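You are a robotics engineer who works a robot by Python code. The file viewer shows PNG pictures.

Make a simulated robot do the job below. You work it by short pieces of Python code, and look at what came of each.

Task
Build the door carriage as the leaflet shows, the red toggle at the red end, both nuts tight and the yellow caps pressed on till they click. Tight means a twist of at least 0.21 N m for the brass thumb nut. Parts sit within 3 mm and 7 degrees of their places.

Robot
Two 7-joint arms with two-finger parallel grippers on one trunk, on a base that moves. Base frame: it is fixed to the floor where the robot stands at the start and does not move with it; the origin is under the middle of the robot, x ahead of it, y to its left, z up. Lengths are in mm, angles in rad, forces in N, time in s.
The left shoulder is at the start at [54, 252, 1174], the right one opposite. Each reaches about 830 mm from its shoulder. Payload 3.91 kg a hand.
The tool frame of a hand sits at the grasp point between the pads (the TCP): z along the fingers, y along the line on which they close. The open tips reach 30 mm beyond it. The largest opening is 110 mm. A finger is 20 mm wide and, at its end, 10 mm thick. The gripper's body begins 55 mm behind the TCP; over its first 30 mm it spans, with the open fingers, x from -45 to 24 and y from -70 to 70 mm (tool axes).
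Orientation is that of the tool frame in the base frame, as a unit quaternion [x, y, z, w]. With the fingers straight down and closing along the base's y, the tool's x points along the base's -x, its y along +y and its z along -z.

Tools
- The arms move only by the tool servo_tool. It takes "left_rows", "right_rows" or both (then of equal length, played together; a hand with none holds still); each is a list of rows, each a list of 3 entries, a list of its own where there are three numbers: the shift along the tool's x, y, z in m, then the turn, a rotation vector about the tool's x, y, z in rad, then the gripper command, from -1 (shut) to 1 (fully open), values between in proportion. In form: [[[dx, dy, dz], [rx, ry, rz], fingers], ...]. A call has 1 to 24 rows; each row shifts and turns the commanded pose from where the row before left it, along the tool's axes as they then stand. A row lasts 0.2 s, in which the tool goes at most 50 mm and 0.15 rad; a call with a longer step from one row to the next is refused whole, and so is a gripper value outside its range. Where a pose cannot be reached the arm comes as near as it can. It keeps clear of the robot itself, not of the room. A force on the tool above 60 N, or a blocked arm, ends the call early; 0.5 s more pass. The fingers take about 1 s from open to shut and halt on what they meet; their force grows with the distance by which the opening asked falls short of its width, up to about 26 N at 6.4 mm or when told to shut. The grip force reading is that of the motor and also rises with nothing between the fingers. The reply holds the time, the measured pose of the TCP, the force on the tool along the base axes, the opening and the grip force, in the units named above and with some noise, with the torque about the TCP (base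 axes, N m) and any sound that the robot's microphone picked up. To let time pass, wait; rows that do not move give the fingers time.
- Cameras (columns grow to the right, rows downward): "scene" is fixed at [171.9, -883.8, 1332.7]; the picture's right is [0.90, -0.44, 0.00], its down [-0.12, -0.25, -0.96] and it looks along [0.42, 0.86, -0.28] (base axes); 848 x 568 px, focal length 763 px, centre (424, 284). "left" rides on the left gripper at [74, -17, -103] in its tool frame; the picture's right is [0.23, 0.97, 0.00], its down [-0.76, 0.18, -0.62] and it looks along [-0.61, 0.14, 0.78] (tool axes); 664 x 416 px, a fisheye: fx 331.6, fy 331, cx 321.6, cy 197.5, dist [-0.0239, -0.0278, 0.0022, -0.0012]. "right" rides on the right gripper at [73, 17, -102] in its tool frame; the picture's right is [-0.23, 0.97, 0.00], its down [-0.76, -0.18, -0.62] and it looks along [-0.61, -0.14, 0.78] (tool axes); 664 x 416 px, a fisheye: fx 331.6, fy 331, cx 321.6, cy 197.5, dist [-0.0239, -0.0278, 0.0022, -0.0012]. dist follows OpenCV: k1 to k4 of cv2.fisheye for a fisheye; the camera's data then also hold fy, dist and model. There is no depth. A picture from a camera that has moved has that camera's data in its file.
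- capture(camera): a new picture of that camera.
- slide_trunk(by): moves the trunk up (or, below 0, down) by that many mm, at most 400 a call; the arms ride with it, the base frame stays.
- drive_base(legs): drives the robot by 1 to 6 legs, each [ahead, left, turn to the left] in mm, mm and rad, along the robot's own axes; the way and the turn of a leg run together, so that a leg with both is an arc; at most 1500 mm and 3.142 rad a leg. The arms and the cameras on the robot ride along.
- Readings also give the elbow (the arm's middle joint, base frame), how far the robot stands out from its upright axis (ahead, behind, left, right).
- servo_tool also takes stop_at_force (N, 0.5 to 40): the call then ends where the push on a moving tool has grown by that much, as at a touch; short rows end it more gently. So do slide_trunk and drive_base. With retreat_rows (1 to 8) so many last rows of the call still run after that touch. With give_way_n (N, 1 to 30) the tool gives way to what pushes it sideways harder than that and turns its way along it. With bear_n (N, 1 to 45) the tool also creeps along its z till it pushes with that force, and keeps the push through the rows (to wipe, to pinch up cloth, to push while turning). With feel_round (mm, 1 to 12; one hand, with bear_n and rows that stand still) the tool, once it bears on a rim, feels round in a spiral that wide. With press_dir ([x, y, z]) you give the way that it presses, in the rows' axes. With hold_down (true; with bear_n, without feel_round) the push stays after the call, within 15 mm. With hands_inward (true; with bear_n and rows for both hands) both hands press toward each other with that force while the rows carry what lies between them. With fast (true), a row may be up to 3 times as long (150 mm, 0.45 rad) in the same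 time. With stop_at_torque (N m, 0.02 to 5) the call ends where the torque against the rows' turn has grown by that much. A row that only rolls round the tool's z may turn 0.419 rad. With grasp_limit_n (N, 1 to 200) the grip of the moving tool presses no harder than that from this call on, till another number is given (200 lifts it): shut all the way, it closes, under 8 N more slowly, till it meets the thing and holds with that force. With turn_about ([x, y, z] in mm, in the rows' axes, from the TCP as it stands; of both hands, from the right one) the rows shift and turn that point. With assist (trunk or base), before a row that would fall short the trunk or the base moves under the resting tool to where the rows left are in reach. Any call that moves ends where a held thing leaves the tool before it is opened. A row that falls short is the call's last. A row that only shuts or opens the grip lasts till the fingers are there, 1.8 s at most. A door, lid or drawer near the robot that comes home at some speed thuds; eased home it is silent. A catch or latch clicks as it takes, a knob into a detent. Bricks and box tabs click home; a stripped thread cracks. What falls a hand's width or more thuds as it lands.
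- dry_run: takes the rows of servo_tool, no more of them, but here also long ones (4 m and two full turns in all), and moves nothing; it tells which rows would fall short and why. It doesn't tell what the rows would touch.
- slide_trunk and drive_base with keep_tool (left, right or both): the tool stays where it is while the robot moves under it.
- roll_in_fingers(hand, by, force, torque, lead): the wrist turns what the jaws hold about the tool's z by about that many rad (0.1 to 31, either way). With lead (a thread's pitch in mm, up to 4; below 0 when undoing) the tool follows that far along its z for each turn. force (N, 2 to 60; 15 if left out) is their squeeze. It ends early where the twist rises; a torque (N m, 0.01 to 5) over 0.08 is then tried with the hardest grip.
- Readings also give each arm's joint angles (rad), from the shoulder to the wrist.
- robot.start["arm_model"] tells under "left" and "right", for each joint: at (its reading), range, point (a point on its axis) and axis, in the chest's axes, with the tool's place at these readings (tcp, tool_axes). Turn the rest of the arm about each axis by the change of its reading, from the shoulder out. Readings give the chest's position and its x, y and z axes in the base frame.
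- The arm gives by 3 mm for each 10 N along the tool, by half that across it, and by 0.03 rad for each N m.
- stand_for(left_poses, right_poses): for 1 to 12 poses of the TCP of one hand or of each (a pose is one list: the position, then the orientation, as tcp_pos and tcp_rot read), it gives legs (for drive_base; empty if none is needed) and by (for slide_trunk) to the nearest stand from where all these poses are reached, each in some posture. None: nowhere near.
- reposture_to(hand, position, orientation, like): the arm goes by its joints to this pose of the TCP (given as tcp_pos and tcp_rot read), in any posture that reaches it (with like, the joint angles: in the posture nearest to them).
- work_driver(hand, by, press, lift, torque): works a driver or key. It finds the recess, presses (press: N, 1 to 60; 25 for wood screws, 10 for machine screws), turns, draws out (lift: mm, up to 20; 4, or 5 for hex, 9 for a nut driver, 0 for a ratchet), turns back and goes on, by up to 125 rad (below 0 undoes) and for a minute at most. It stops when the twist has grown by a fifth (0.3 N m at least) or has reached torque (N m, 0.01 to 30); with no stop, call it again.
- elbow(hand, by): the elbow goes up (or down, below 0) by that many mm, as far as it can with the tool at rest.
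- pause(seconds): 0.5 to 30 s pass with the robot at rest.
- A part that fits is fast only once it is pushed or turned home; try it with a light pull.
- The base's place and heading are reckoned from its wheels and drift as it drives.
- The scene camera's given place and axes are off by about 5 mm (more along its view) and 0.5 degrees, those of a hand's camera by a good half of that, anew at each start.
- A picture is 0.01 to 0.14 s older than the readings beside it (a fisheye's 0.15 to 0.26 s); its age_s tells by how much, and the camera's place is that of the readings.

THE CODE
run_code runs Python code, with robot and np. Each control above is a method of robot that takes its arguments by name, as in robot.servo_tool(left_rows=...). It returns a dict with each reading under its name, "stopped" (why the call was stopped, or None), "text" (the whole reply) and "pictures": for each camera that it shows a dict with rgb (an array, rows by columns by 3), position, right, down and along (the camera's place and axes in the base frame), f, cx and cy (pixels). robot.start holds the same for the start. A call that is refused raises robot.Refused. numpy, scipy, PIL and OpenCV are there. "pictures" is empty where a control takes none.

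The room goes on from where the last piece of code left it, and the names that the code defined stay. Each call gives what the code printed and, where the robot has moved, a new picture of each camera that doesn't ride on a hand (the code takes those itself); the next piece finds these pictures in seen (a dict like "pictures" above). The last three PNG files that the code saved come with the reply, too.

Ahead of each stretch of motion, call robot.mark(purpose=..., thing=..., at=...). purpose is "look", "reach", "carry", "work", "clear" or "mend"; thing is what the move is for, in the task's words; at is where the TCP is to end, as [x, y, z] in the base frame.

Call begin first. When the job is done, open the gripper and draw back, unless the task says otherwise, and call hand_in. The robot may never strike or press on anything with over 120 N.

Request:
begin()

```text
The code runs in /workdir/runs/start0.
time_s: 0.0
left_tcp_pos: [461.1, 130.4, 1193.1]
left_tcp_rot: [0.0, 1.0, 0.0, 0.001]
left_force: [0.4, -0.1, -0.2]
left_moment: [0.01, 0.02, -0.02]
left_width: 109.9
left_grip_force: 0.0
left_joint angles: [2.231, 0.51, -1.278, 1.676, -1.285, 1.953, -1.887]
left_elbow: [345.8, 389.5, 1260.5]
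right_tcp_pos: [256.0, -153.7, 1220.0]
right_tcp_rot: [0.001, 1.0, 0.001, 0.0]
right_force: [0.5, -0.2, 0.1]
right_moment: [0.0, 0.01, 0.02]
right_width: 110.2
right_grip_force: 0.0
right_joint angles: [2.302, 0.632, -0.986, 2.267, 2.323, -1.932, 1.866]
right_elbow: [318.1, -428.2, 1281.3]
trunk travel left (down, up): [-434.0, 81.0]
robot x, y, heading: [1.4, 0.2, 0.008]
stands out: [507.0, 280.0, 462.0, 505.0]
chest position: [35.7, 0.2, 1181.8]
chest axes: [[0.9209, 0.0, -0.3899], [0.0, 1.0, 0.0], [0.3899, 0.0, 0.9209]]
at 0 s; pictures: scene
```

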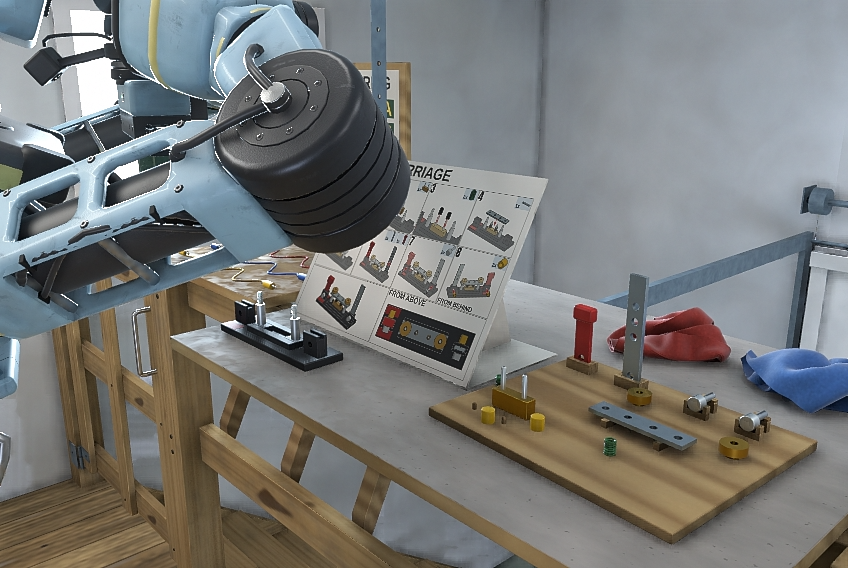

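```python
from PIL import Image
import cv2
print(robot.start.keys())
print(robot.start['arm_model'])
P={}
for c in ['scene','left','right']:
    r=robot.capture(camera=c)
    p=r['pictures'][c]; P[c]=p
    print(c,{k:v for k,v in p.items() if k!='rgb'})
    im=Image.fromarray(p['rgb']); 
    im=im.resize((im.width*2,im.height*2),Image.LANCZOS)
    im.save(c+'.png')
print(r['text'])
```

```text
dict_keys(['stopped', 'text', 'time_s', 'left_tcp_pos', 'left_tcp_rot', 'left_force', 'left_moment', 'left_width', 'left_grip_force', 'left_joint angles', 'left_elbow', 'right_tcp_pos', 'right_tcp_rot', 'right_force', 'right_moment', 'right_width', 'right_grip_force', 'right_joint angles', 'right_elbow', 'trunk travel left (down, up)', 'robot x, y, heading', 'stands out', 'chest position', 'chest axes', 'pictures', 'arm_model'])
{'left': {'at': [2.22983, 0.51016, -1.27741, 1.67534, -1.28369, 1.95337, -1.88635], 'range': [[-1.15192, 2.96706], [-0.40143, 2.56563], [-2.56563, 2.56563], [0.03491, 2.51327], [-2.86234, 2.86234], [-2.00713, 2.00713], [-3.00197, 3.00197]], 'point': [[20.0, 182.0, 0.0], [20.0, 252.0, 0.0], [88.9, 300.8, 53.4], [255.4, 389.4, 193.3], [288.3, 314.7, 255.7], [313.2, 130.5, 351.0], [334.7, 130.5, 300.4]], 'axis': [[0.0, -1.0, 0.0], [-0.6124, 0.0, 0.7905], [-0.6899, -0.4883, -0.5344], [0.6979, -0.2523, -0.6703], [-0.1194, 0.8818, -0.4563], [0.8749, 0.3107, 0.3715], [-0.3909, 0.0, 0.9204]], 'slides': [False, False, False, False, False, False, False], 'tcp': [387.5, 130.5, 176.1], 'tool_axes': [[-0.9204, -0.0003, -0.3909], [-0.0003, 1.0, -0.0002], [0.3909, 0.0, -0.9204]]}, 'right': {'at': [2.30226, 0.63251, -0.98541, 2.26718, 2.32356, -1.93295, 1.86541], 'range': [[-1.15192, 2.96706], [-0.40143, 2.56563], [-2.56563, 2.56563], [0.03491, 2.51327], [-2.86234, 2.86234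], [-2.00713, 2.00713], [-3.00197, 3.00197]], 'point': [[20.0, -182.0, 0.0], [20.0, -252.0, 0.0], [79.9, -311.0, 53.8], [219.7, -428.6, 201.5], [195.4, -341.3, 250.0], [114.6, -154.3, 296.4], [136.0, -154.3, 245.8]], 'axis': [[0.0, -1.0, 0.0], [0.668, 0.0, -0.7442], [0.6002, -0.5912, 0.5387], [-0.7999, -0.4456, 0.4021], [-0.3868, 0.895, 0.2223], [0.8818, 0.2884, 0.3732], [0.3895, 0.0012, -0.921]], 'slides': [False, False, False, False, False, False, False], 'tcp': [188.6, -154.1, 121.4], 'tool_axes': [[-0.921, 0.002, -0.3895], [0.0014, 1.0, 0.0019], [0.3895, 0.0012, -0.921]]}}
scene {'position': array([ 171.9, -883.8, 1332.7]), 'right': array([ 0.8982, -0.4396,  0.    ]), 'down': array([-0.1212, -0.2477, -0.9612]), 'along': array([ 0.4225,  0.8634, -0.2758]), 'f': 762.8, 'cx': 424.0, 'cy': 284.0, 'age_s': 0.025}
left {'position': array([ 388.,  113., 1293.]), 'right': array([-0.228 ,  0.9737, -0.    ]), 'down': array([0.7603, 0.1781, 0.6247]), 'along': array([ 0.6083,  0.1425, -0.7808]), 'f': 331.6, 'cx': 321.6, 'cy': 197.5, 'fy': 331.0, 'dist': array([-0.0239, -0.0278,  0.0022, -0.0012]), 'model': 'fisheye', 'age_s': 0.188}
right {'position': array([ 182.2, -134.7, 1322.4]), 'right': array([0.2294, 0.9734, 0.0021]), 'down': array([ 0.7612, -0.1807,  0.6228]), 'along': array([ 0.6066, -0.1413, -0.7823]), 'f': 331.6, 'cx': 321.6, 'cy': 197.5, 'fy': 331.0, 'dist': array([-0.0239, -0.0278,  0.0022, -0.0012]), 'model': 'fisheye', 'age_s': 0.239}
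taken
at 0 s; pictures: scene.png, left.png, right.png
```

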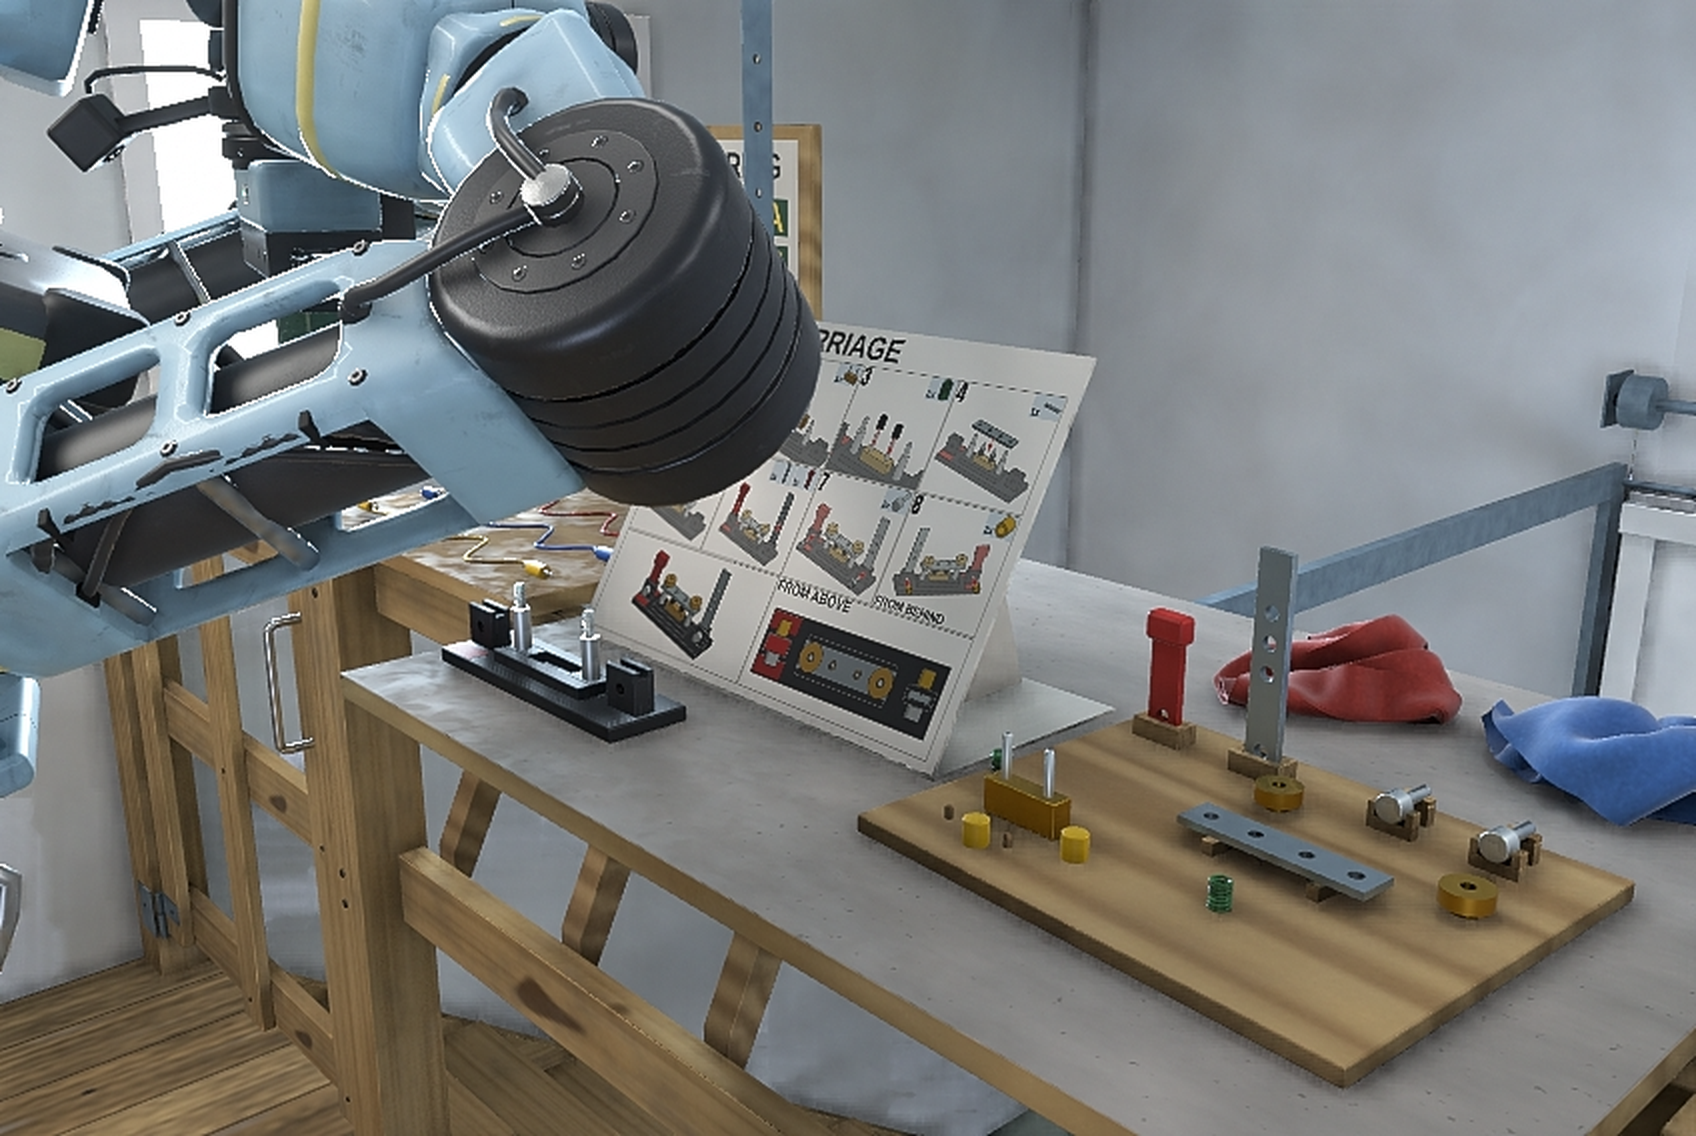

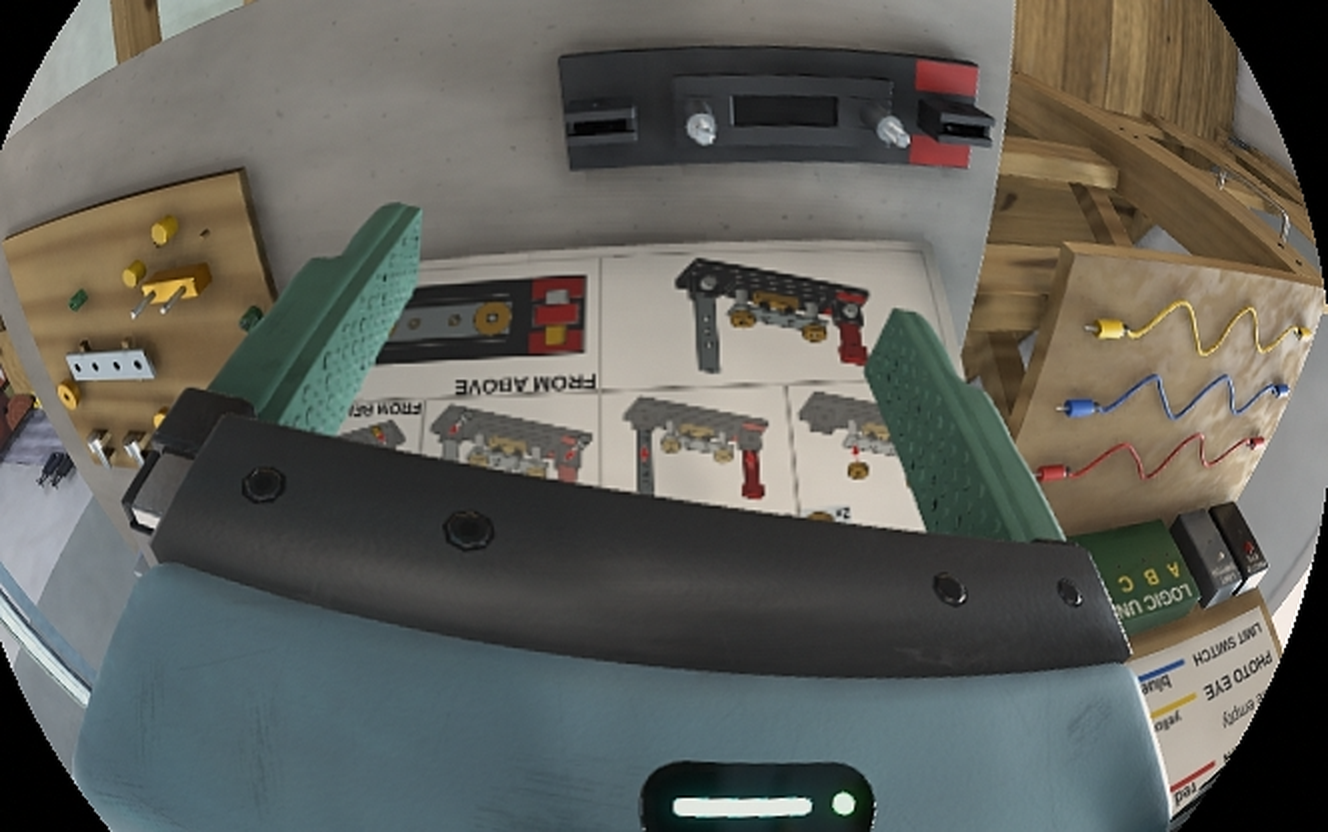

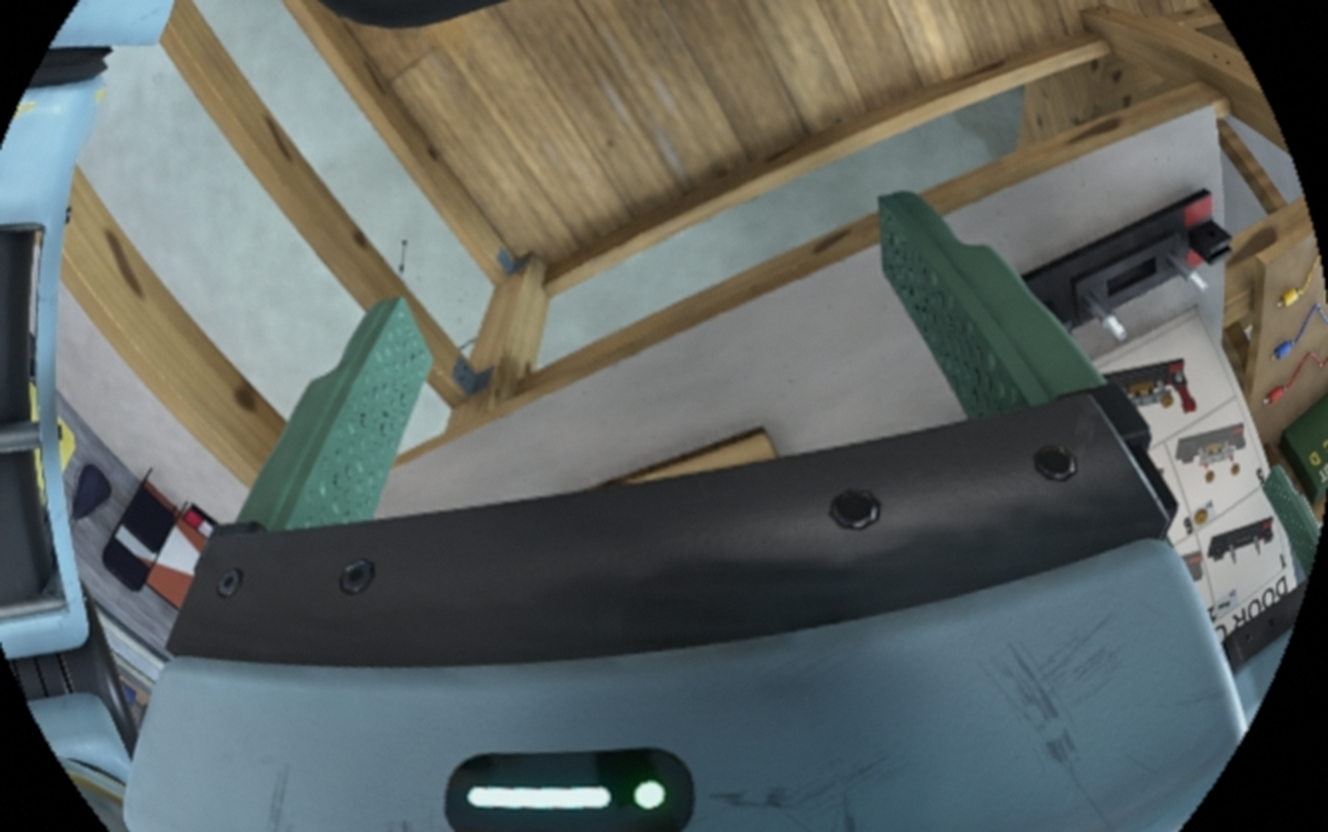

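```python
import time
from scipy.spatial.transform import Rotation as R
def cap(c,n=1):
    acc=0
    for i in range(n):
        r=robot.capture(camera=c); p=r['pictures'][c]
        acc=acc+p['rgb'].astype(np.float32)
    p=dict(p); p['rgb']=np.clip(acc/n+.5,0,255).astype(np.uint8)
    return p
def crop(p,box,s,name,rot=0,gamma=1):
    a=p['rgb']
    if gamma!=1: a=(255*(a/255.)**gamma).astype(np.uint8)
    im=Image.fromarray(a).crop(box); im=im.resize((int(im.width*s),int(im.height*s)),Image.BICUBIC)
    if rot: im=im.rotate(rot,expand=True)
    im.save(name)
t=time.time()
S0=cap('scene',6); L0=cap('left',4); R0=cap('right',4)
print(time.time()-t)
crop(S0,(290,150,560,400),5,'a.png')
crop(S0,(450,260,800,480),5,'b.png')
crop(S0,(210,275,360,380),9,'c.png',gamma=0.6)
```

```text
8.193116426467896
at 0 s; pictures: a.png, b.png, c.png
```

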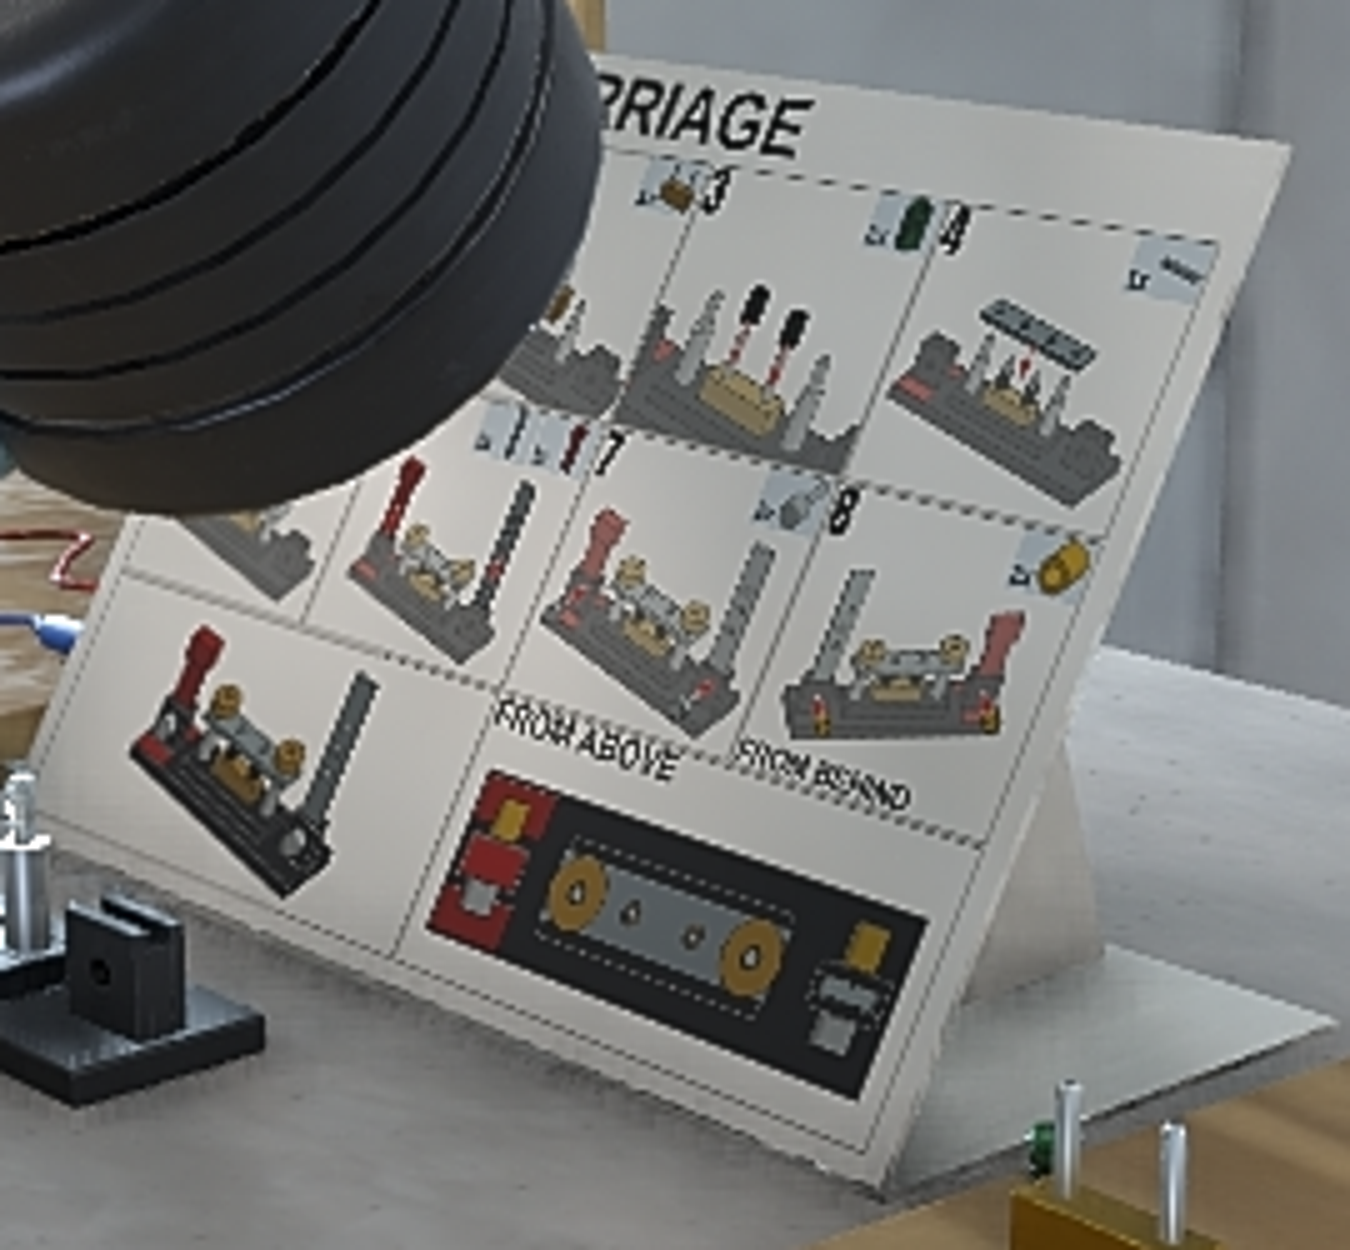

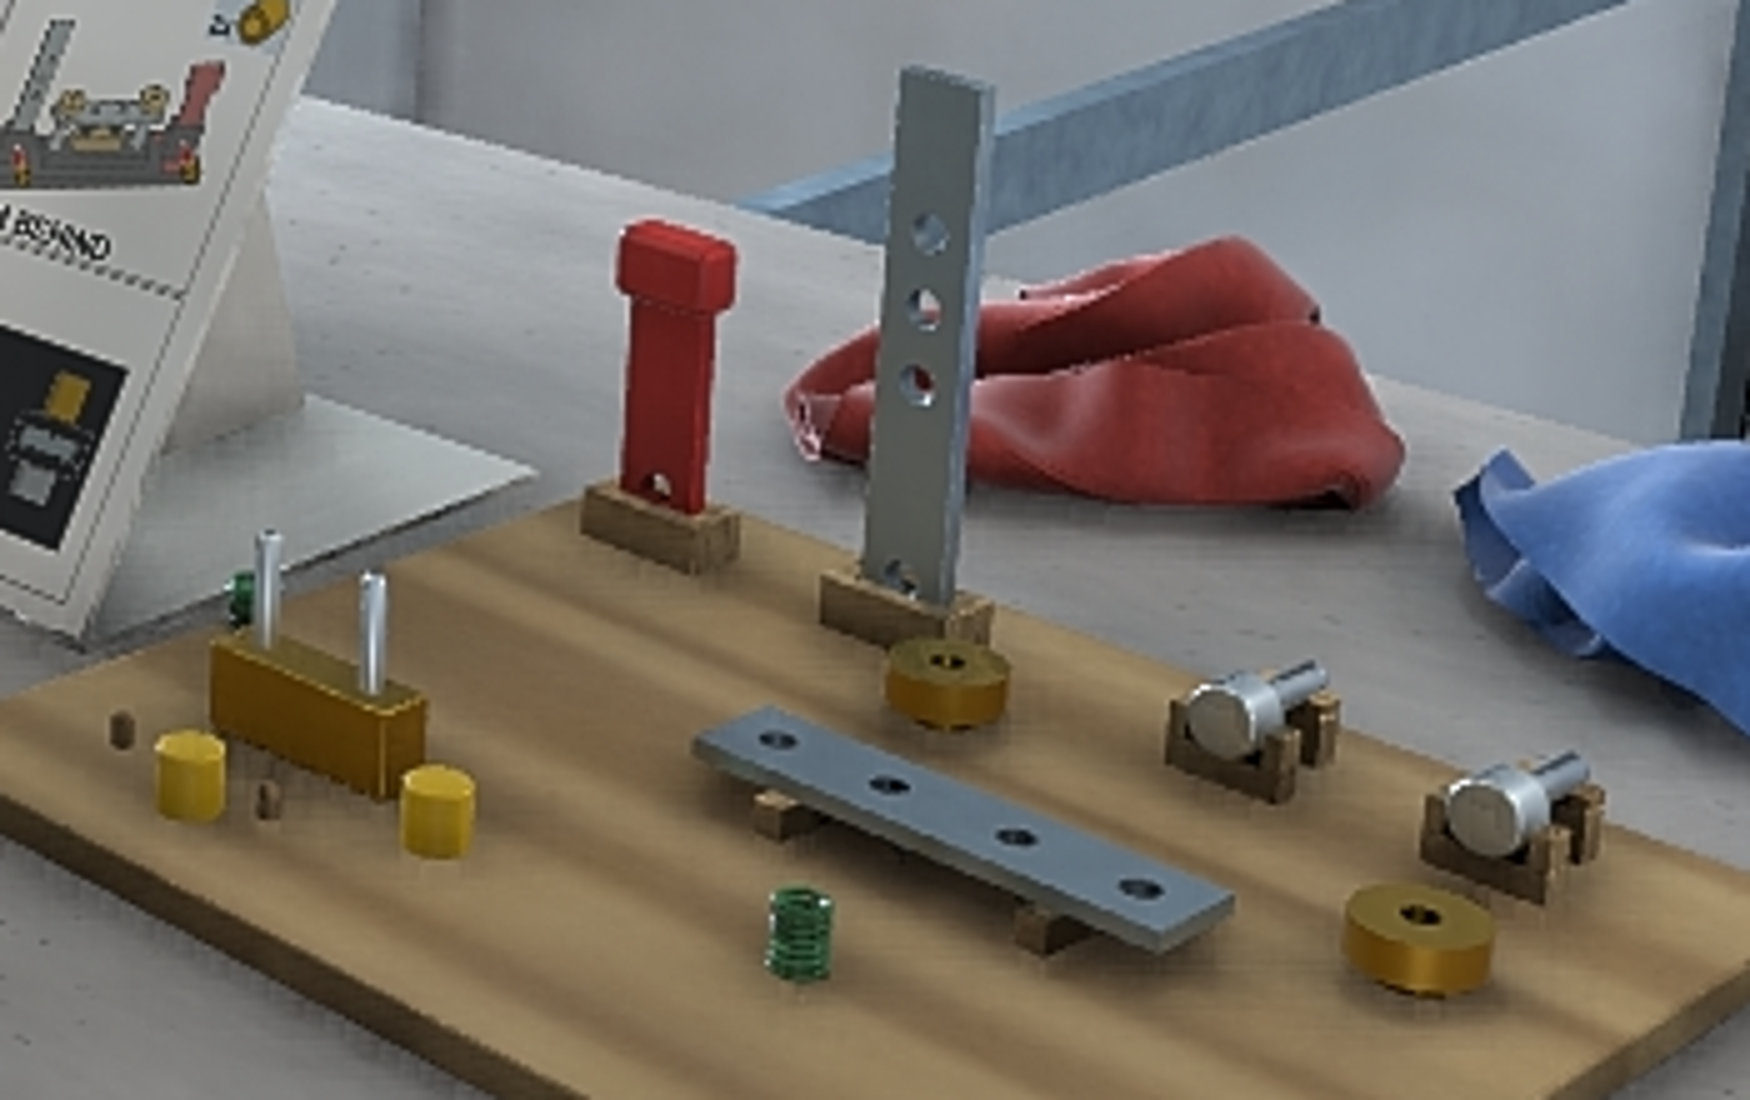

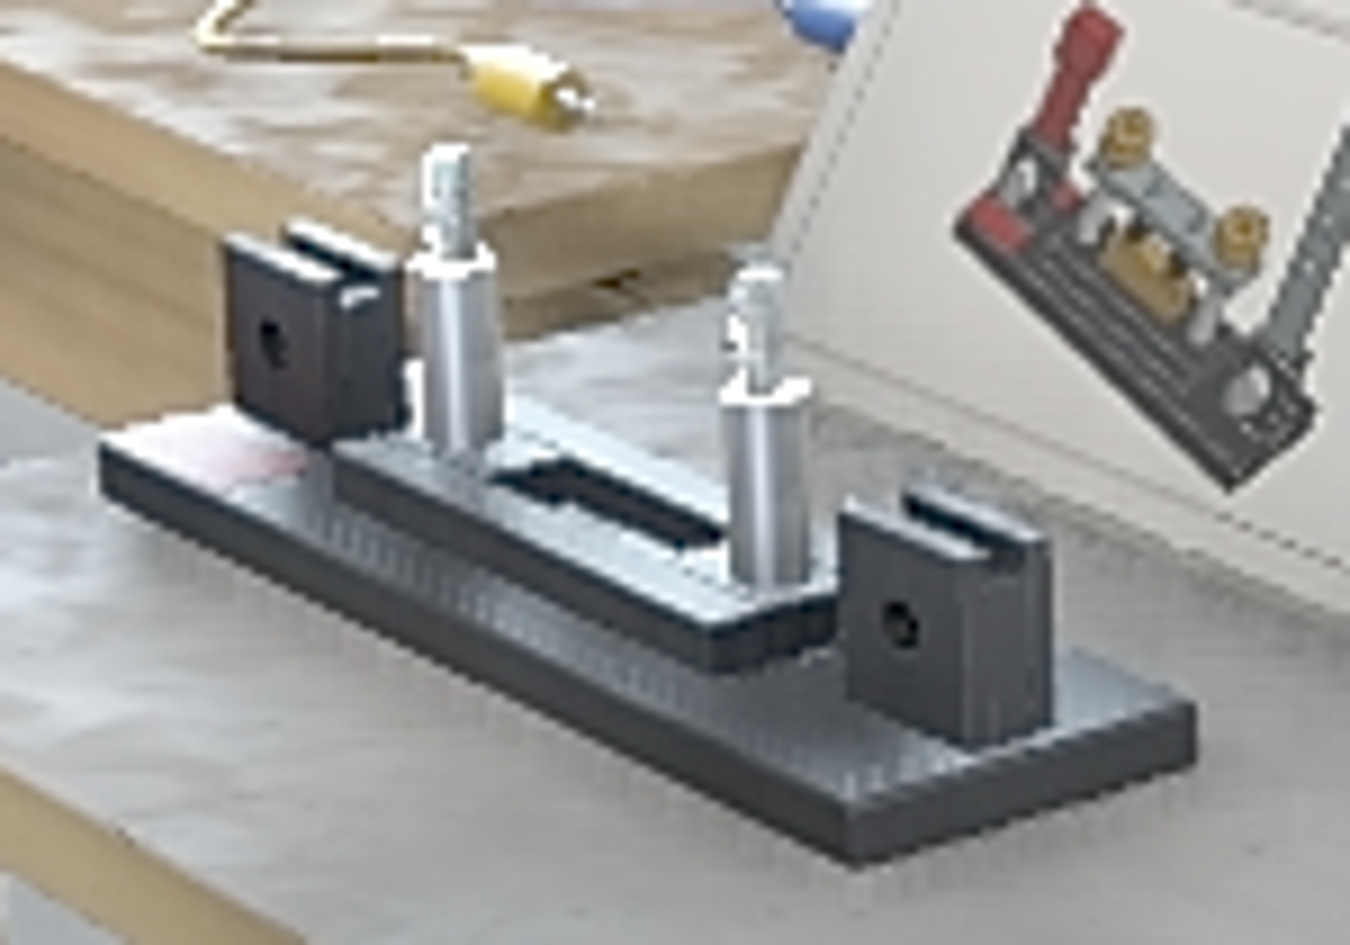

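```python
def camR(p): 
    M=np.array([p['right'],p['down'],p['along']],float).T
    U,_,Vt=np.linalg.svd(M); return U@Vt
def ray_c(p,uv):
    u,v=uv
    x=(u-p['cx'])/p['f']; y=(v-p['cy'])/p.get('fy',p['f'])
    if p.get('model')=='fisheye':
        td=np.hypot(x,y); k=p['dist']; th=td
        for i in range(20):
            f=th*(1+k[0]*th**2+k[1]*th**4+k[2]*th**6+k[3]*th**8)-td
            th-=f/(1+3*k[0]*th**2+5*k[1]*th**4+7*k[2]*th**6+9*k[3]*th**8)
        s=np.sin(th)/max(td,1e-9); d=np.array([x*s,y*s,np.cos(th)])
    else:
        d=np.array([x,y,1.]); d/=np.linalg.norm(d)
    return d
def ray(p,uv): return np.array(p['position'],float), camR(p)@ray_c(p,uv)
def proj(p,X):
    X=np.asarray(X,float); c=(X-p['position'])@camR(p)
    if p.get('model')=='fisheye':
        r=np.hypot(c[...,0],c[...,1]); th=np.arctan2(r,c[...,2]); k=p['dist']
        td=th*(1+k[0]*th**2+k[1]*th**4+k[2]*th**6+k[3]*th**8)
        s=td/np.maximum(r,1e-9)
        return np.stack([p['cx']+p['f']*c[...,0]*s,p['cy']+p['fy']*c[...,1]*s],-1)
    return np.stack([p['cx']+p['f']*c[...,0]/c[...,2],p['cy']+p['f']*c[...,1]/c[...,2]],-1)
def tri(obs):
    A=np.zeros((3,3)); b=np.zeros(3); rs=[ray(p,uv) for p,uv in obs]
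    for o,d in rs:
        M=np.eye(3)-np.outer(d,d); A+=M; b+=M@o
    X=np.linalg.solve(A,b)
    return X.round(1),[round(float(np.linalg.norm(np.cross(X-o,d))),1) for o,d in rs]
def onz(p,uv,z):
    o,d=ray(p,uv); return (o+d*(z-o[2])/d[2]).round(1)
np.set_printoptions(suppress=True,precision=3,linewidth=150)
from PIL import ImageDraw
def gcrop(p,box,s,name,gamma=1,step=10,pts=None):
    a=p['rgb']
    if gamma!=1: a=(255*(a/255.)**gamma).astype(np.uint8)
    im=Image.fromarray(a).crop(box); im=im.resize((int(im.width*s),int(im.height*s)),Image.BICUBIC)
    d=ImageDraw.Draw(im)
    for u in range(-(-box[0]//step)*step,box[2],step):
        x=(u+.5-box[0])*s; d.line([(x,0),(x,8)],fill='yellow'); d.text((x+2,8),str(u),fill='yellow')
    for v in range(-(-box[1]//step)*step,box[3],step):
        y=(v+.5-box[1])*s; d.line([(0,y),(8,y)],fill='yellow'); d.text((10,y-5),str(v),fill='yellow')
    if pts is not None:
        for u,v in proj(p,np.array(pts)).reshape(-1,2):
            x=(u+.5-box[0])*s;y=(v+.5-box[1])*s; d.ellipse([x-1,y-1,x+1,y+1],fill='magenta')
    im.save(name)
gcrop(L0,(270,10,510,100),6,'a.png',gamma=0.6)
gcrop(L0,(0,80,150,250),6,'b.png')
crop(R0,(540,150,664,330),6,'c.png',rot=160)
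```

```text
at 0 s; pictures: a.png, b.png, c.png
```

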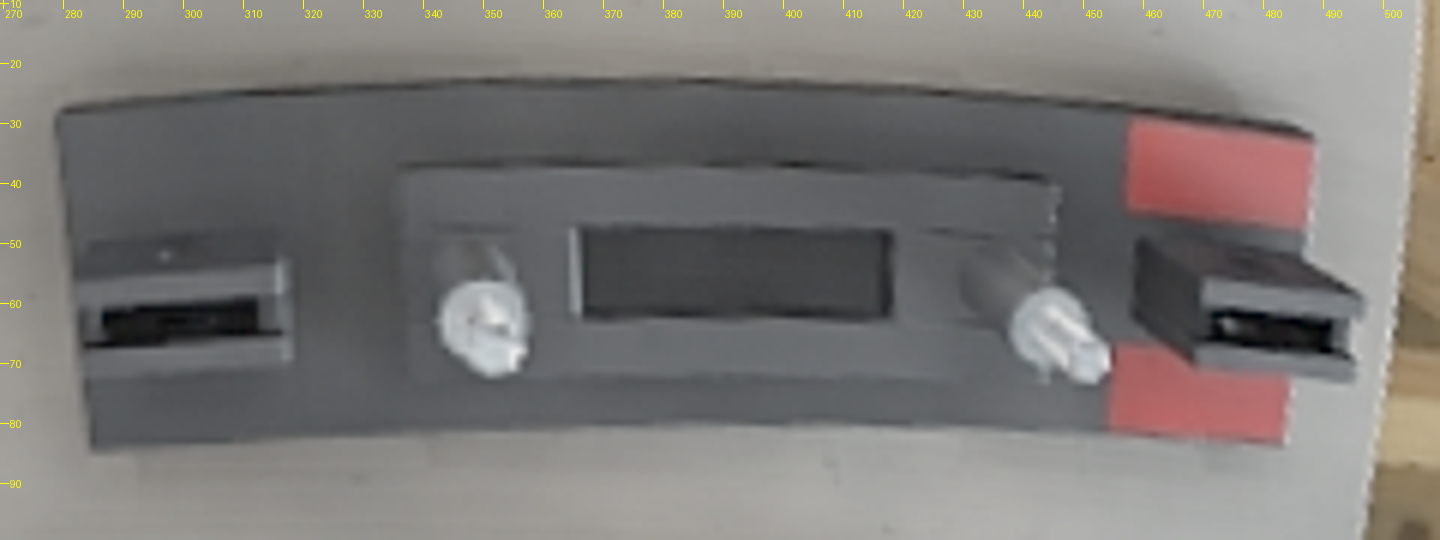

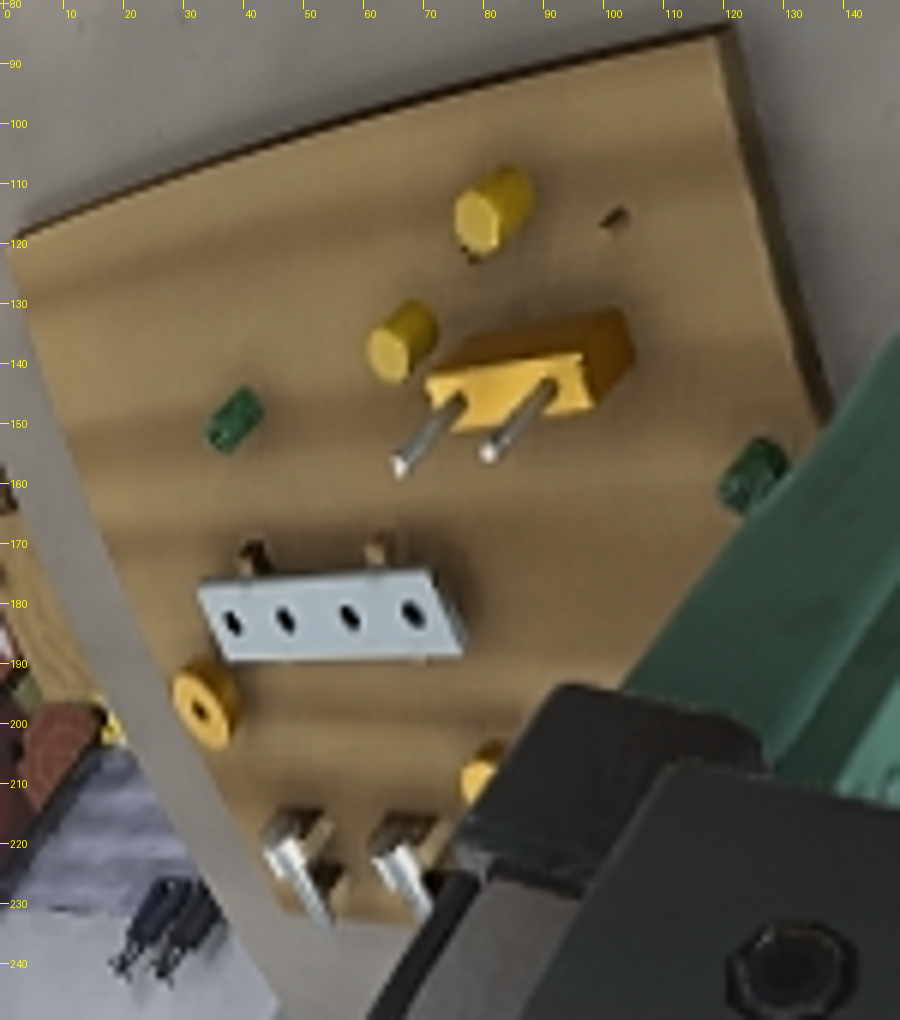

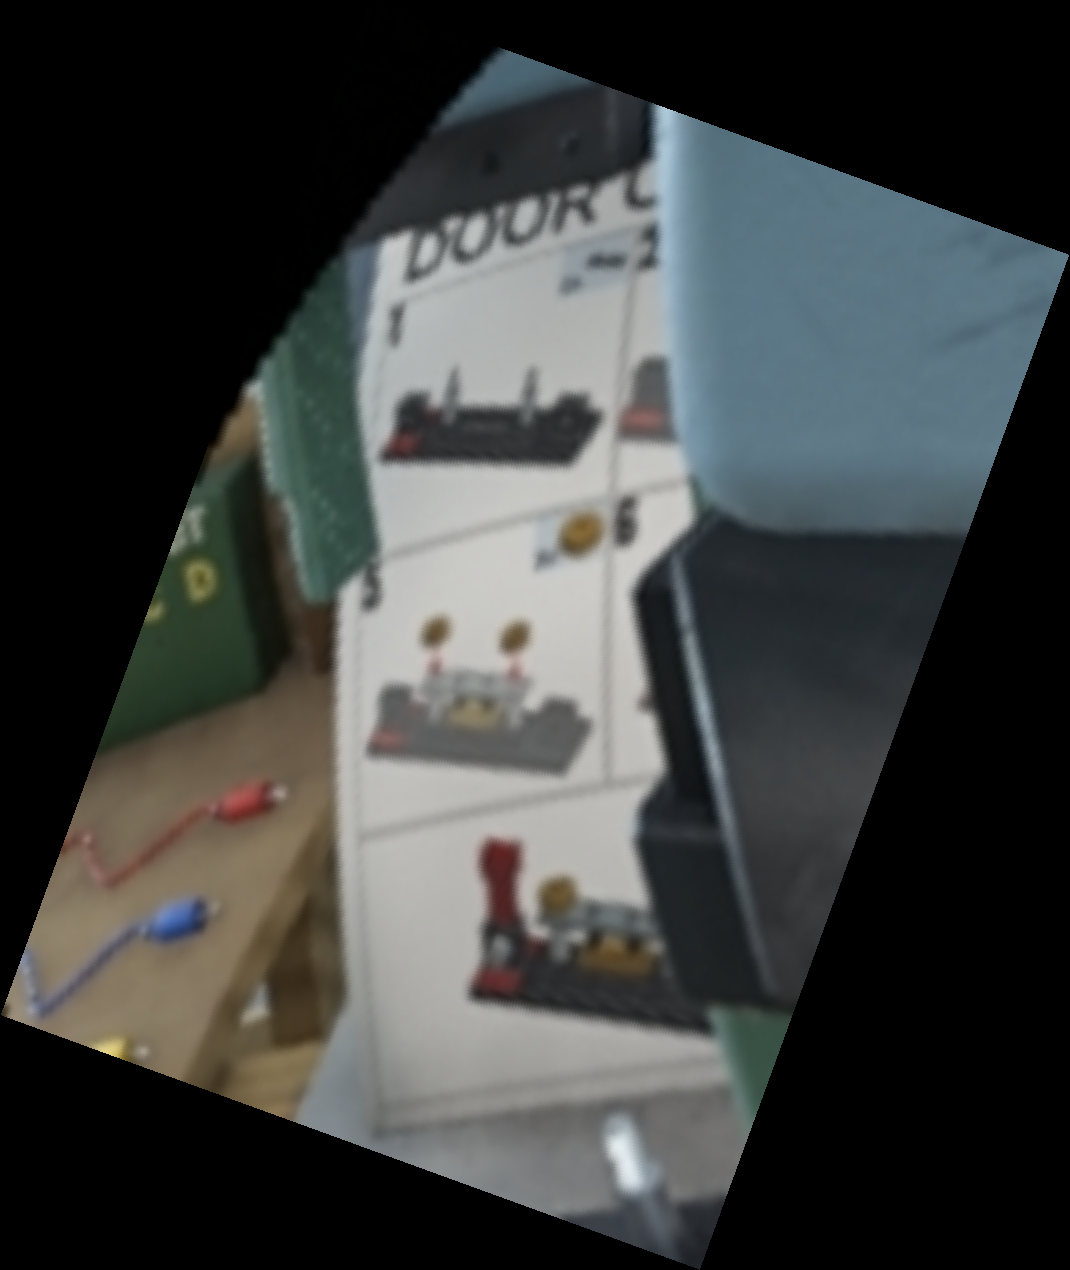

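```python
def px(box,s,xy): return (box[0]+xy[0]/s-.5, box[1]+xy[1]/s-.5)
F={'bp1':((270,533),(489,452)),'bp2':((373,574),(401,465)),'cap1':((190,745),(477,222)),'cap2':((437,779),(387,352)),
'spA':((800,898),(221,435)),'spB':((255,580),(740,492)),'h1':((778,740),(413,614)),'h2':((888,785),(349,617)),'h3':((1016,837),(286,620)),'h4':((1139,889),(233,623)),'nut2':((1420,914),(200,710)),
'blk_fl':((211,641),(583,353)),'blk_fr':((383,712),(427,377))}
for k,(a,b) in F.items():
    print(k,tri([(S0,px((450,260),5,a)),(L0,px((0,80),6,b))]))
G={'st1':((447,150),(1090,362)),'st2':((757,268),(500,353)),'fl':((102,443),(1313,140)),'fr':((857,808),(58,115)),'br':((1196,703),(90,450)),
'clR_fl':((838,510),(288,262)),'clL_fl':((222,240),(1362,298)),'clL_fr':((328,280),(1203,277))}
for k,(a,b) in G.items():
    print(k,tri([(S0,px((210,275),9,a)),(L0,px((270,10),6,b))]))
print('board corner',tri([(S0,(429,407)),(L0,px((0,80),6,(717,37)))]))
print('leaf BL',tri([(S0,(293,312)),(L0,(465,121))]))
```

```text
bp1 (array([ 630.7, -161.3,  985.7]), [1.0, 1.0])
bp2 (array([ 639. , -193.4,  985.7]), [0.8, 0.8])
cap1 (array([ 594.3, -186.3,  948.3]), [1.3, 1.3])
cap2 (array([ 634.9, -227.5,  948.7]), [1.5, 1.5])
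spA (array([ 670.5, -311.4,  949.9]), [1.2, 1.2])
spB (array([ 657.9, -111.6,  949.4]), [1.4, 1.4])
h1 (array([ 721.7, -241.8,  947. ]), [0.6, 0.6])
h2 (array([ 728.7, -272. ,  947.2]), [0.5, 0.5])
h3 (array([ 736.6, -305.1,  947.2]), [0.6, 0.6])
h4 (array([ 743.6, -335.4,  947.2]), [0.4, 0.4])
nut2 (array([ 786.5, -372.2,  948.5]), [0.7, 0.7])
blk_fl (array([ 621.5, -150.5,  955.1]), [1.1, 1.1])
blk_fr (array([ 634.6, -205.7,  956.5]), [1.2, 1.2])
st1 (array([440.2, 253. , 994. ]), [1.9, 1.9])
st2 (array([467.5, 160.3, 994.8]), [2.1, 2.1])
fl (array([388.5, 311.5, 930.6]), [2.0, 2.0])
fr (array([456.5,  81.3, 930.9]), [2.2, 2.2])
br (array([520. ,  99.9, 931.1]), [1.3, 1.3])
clR_fl (array([468.8, 126.6, 963.4]), [2.6, 2.6])
clL_fl (array([413. , 314.6, 964.5]), [2.0, 2.0])
clL_fr (array([423.1, 281.3, 964.8]), [3.2, 3.2])
board corner (array([ 550.9, -119.7,  930.8]), [1.8, 1.8])
leaf BL (array([512.4, 331.5, 925.6]), [4.3, 4.3])
at 0 s; pictures: none, as the robot has not moved
```

```python
def ortho(p,z,xr,yr,s,name=None,gamma=1):
    xs=np.arange(xr[1],xr[0],-1/s); ys=np.arange(yr[1],yr[0],-1/s)
    X,Y=np.meshgrid(xs,ys,indexing='ij')
    uv=proj(p,np.stack([X,Y,np.full_like(X,z)],-1)).astype(np.float32)
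    a=cv2.remap(p['rgb'],uv[...,0],uv[...,1],cv2.INTER_CUBIC)
    im=Image.fromarray(a); d=ImageDraw.Draw(im)
    for x in range(int(np.ceil(xr[0]/100))*100,xr[1],100):
        d.text((0,(xr[1]-x)*s),str(x),fill='yellow')
        for y in range(int(np.ceil(yr[0]/100))*100,yr[1],100):
            d.ellipse([(yr[1]-y)*s-1,(xr[1]-x)*s-1,(yr[1]-y)*s+1,(xr[1]-x)*s+1],fill='yellow'); d.text(((yr[1]-y)*s,0),str(y),fill='yellow')
    if name: im.save(name)
    return im
ortho(R0,0,(0,1200),(-1200,1000),0.5,'a.png')
th=np.radians(15); U=np.array([np.cos(th),np.sin(th),0]); V=np.array([-np.sin(th),np.cos(th),0]); O=np.array([454,207,0])
def uvz(X): X=np.array(X)-O; return np.array([X@U,X@V,X[2]]).round(0)
for n,uv in dict(corner=(171,337),edge=(500,530),leafBR=(467,389),footR=(557,354)).items():
    X=onz(S0,uv,921); print(n,X,uvz(X))
for uv in [(605,53),(400,137),(200,234)]:
    X=onz(R0,uv,921); print('R edge',X,uvz(X))
for n,(a,z) in dict(tog=((661,497),943),arm=((905,590),943),nut1=((947,661),948.5),nut2=((1420,914),948.5),pin1=((1218,718),946),pin2=((1482,815),946),cap1=((190,745),948.5),cap2=((437,779),948.5),spA=((800,898),949),spB=((255,580),949),blk=((320,670),956)).items():
    X=onz(S0,px((450,260),5,a),z); print(n,X,uvz(X))
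# leaflet top right corner: on plane v = v of bottom right
o,d=ray(S0,(548,179)); Xb=onz(S0,(467,389),921); t=((Xb-o)@V)/(d@V); print('leaf TR',uvz(o+t*d))
print('robot base front',onz(R0,(200,13),100),onz(R0,(200,13),300))
print('post',onz(R0,(262,145),0),onz(R0,(240,190),450),onz(R0,(240,190),500))
gcrop(R0,(0,0,332,300),3,'b.png',step=20)
```

```text
corner [311.5 308.3 921. ] [-111.  135.  921.]
edge [ 504.3 -363.9  921. ] [ -99. -564.  921.]
leafBR [632.4 -72.2 921. ] [ 100. -316.  921.]
footR [814.4 -19.7 921. ] [ 289. -312.  921.]
R edge [305.5 314.4 921. ] [-116.  142.  921.]
R edge [413.7 -76.4 921. ] [-112. -263.  921.]
R edge [ 524.8 -439.5  921. ] [ -99. -643.  921.]
tog [799.7 -96.1 943. ] [ 255. -382.  943.]
arm [ 816.3 -176.9  943. ] [ 251. -465.  943.]
nut1 [ 786.7 -226.   948.5] [ 209. -504.  948.]
nut2 [ 787.7 -371.6  948.5] [ 173. -645.  948.]
pin1 [ 826.1 -275.7  946. ] [ 234. -563.  946.]
pin2 [ 841.3 -340.3  946. ] [ 232. -629.  946.]
cap1 [ 595.9 -185.5  948.5] [  35. -416.  948.]
cap2 [ 637.4 -225.8  948.5] [  65. -466.  948.]
spA [ 673.7 -308.8  949. ] [  79. -555.  949.]
spB [ 660.6 -109.1  949. ] [ 118. -359.  949.]
blk [ 636.7 -177.1  956. ] [  77. -418.  956.]
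leaf TR [ 246. -316. 1185.]
robot base front [ 174.3 -592.9  100. ] [ 175.6 -518.   300. ]
post [ 842.5 -569.7    0. ] [ 763.5 -552.7  450. ] [ 730.2 -528.7  500. ]
at 0 s; pictures: a.png, b.png
```

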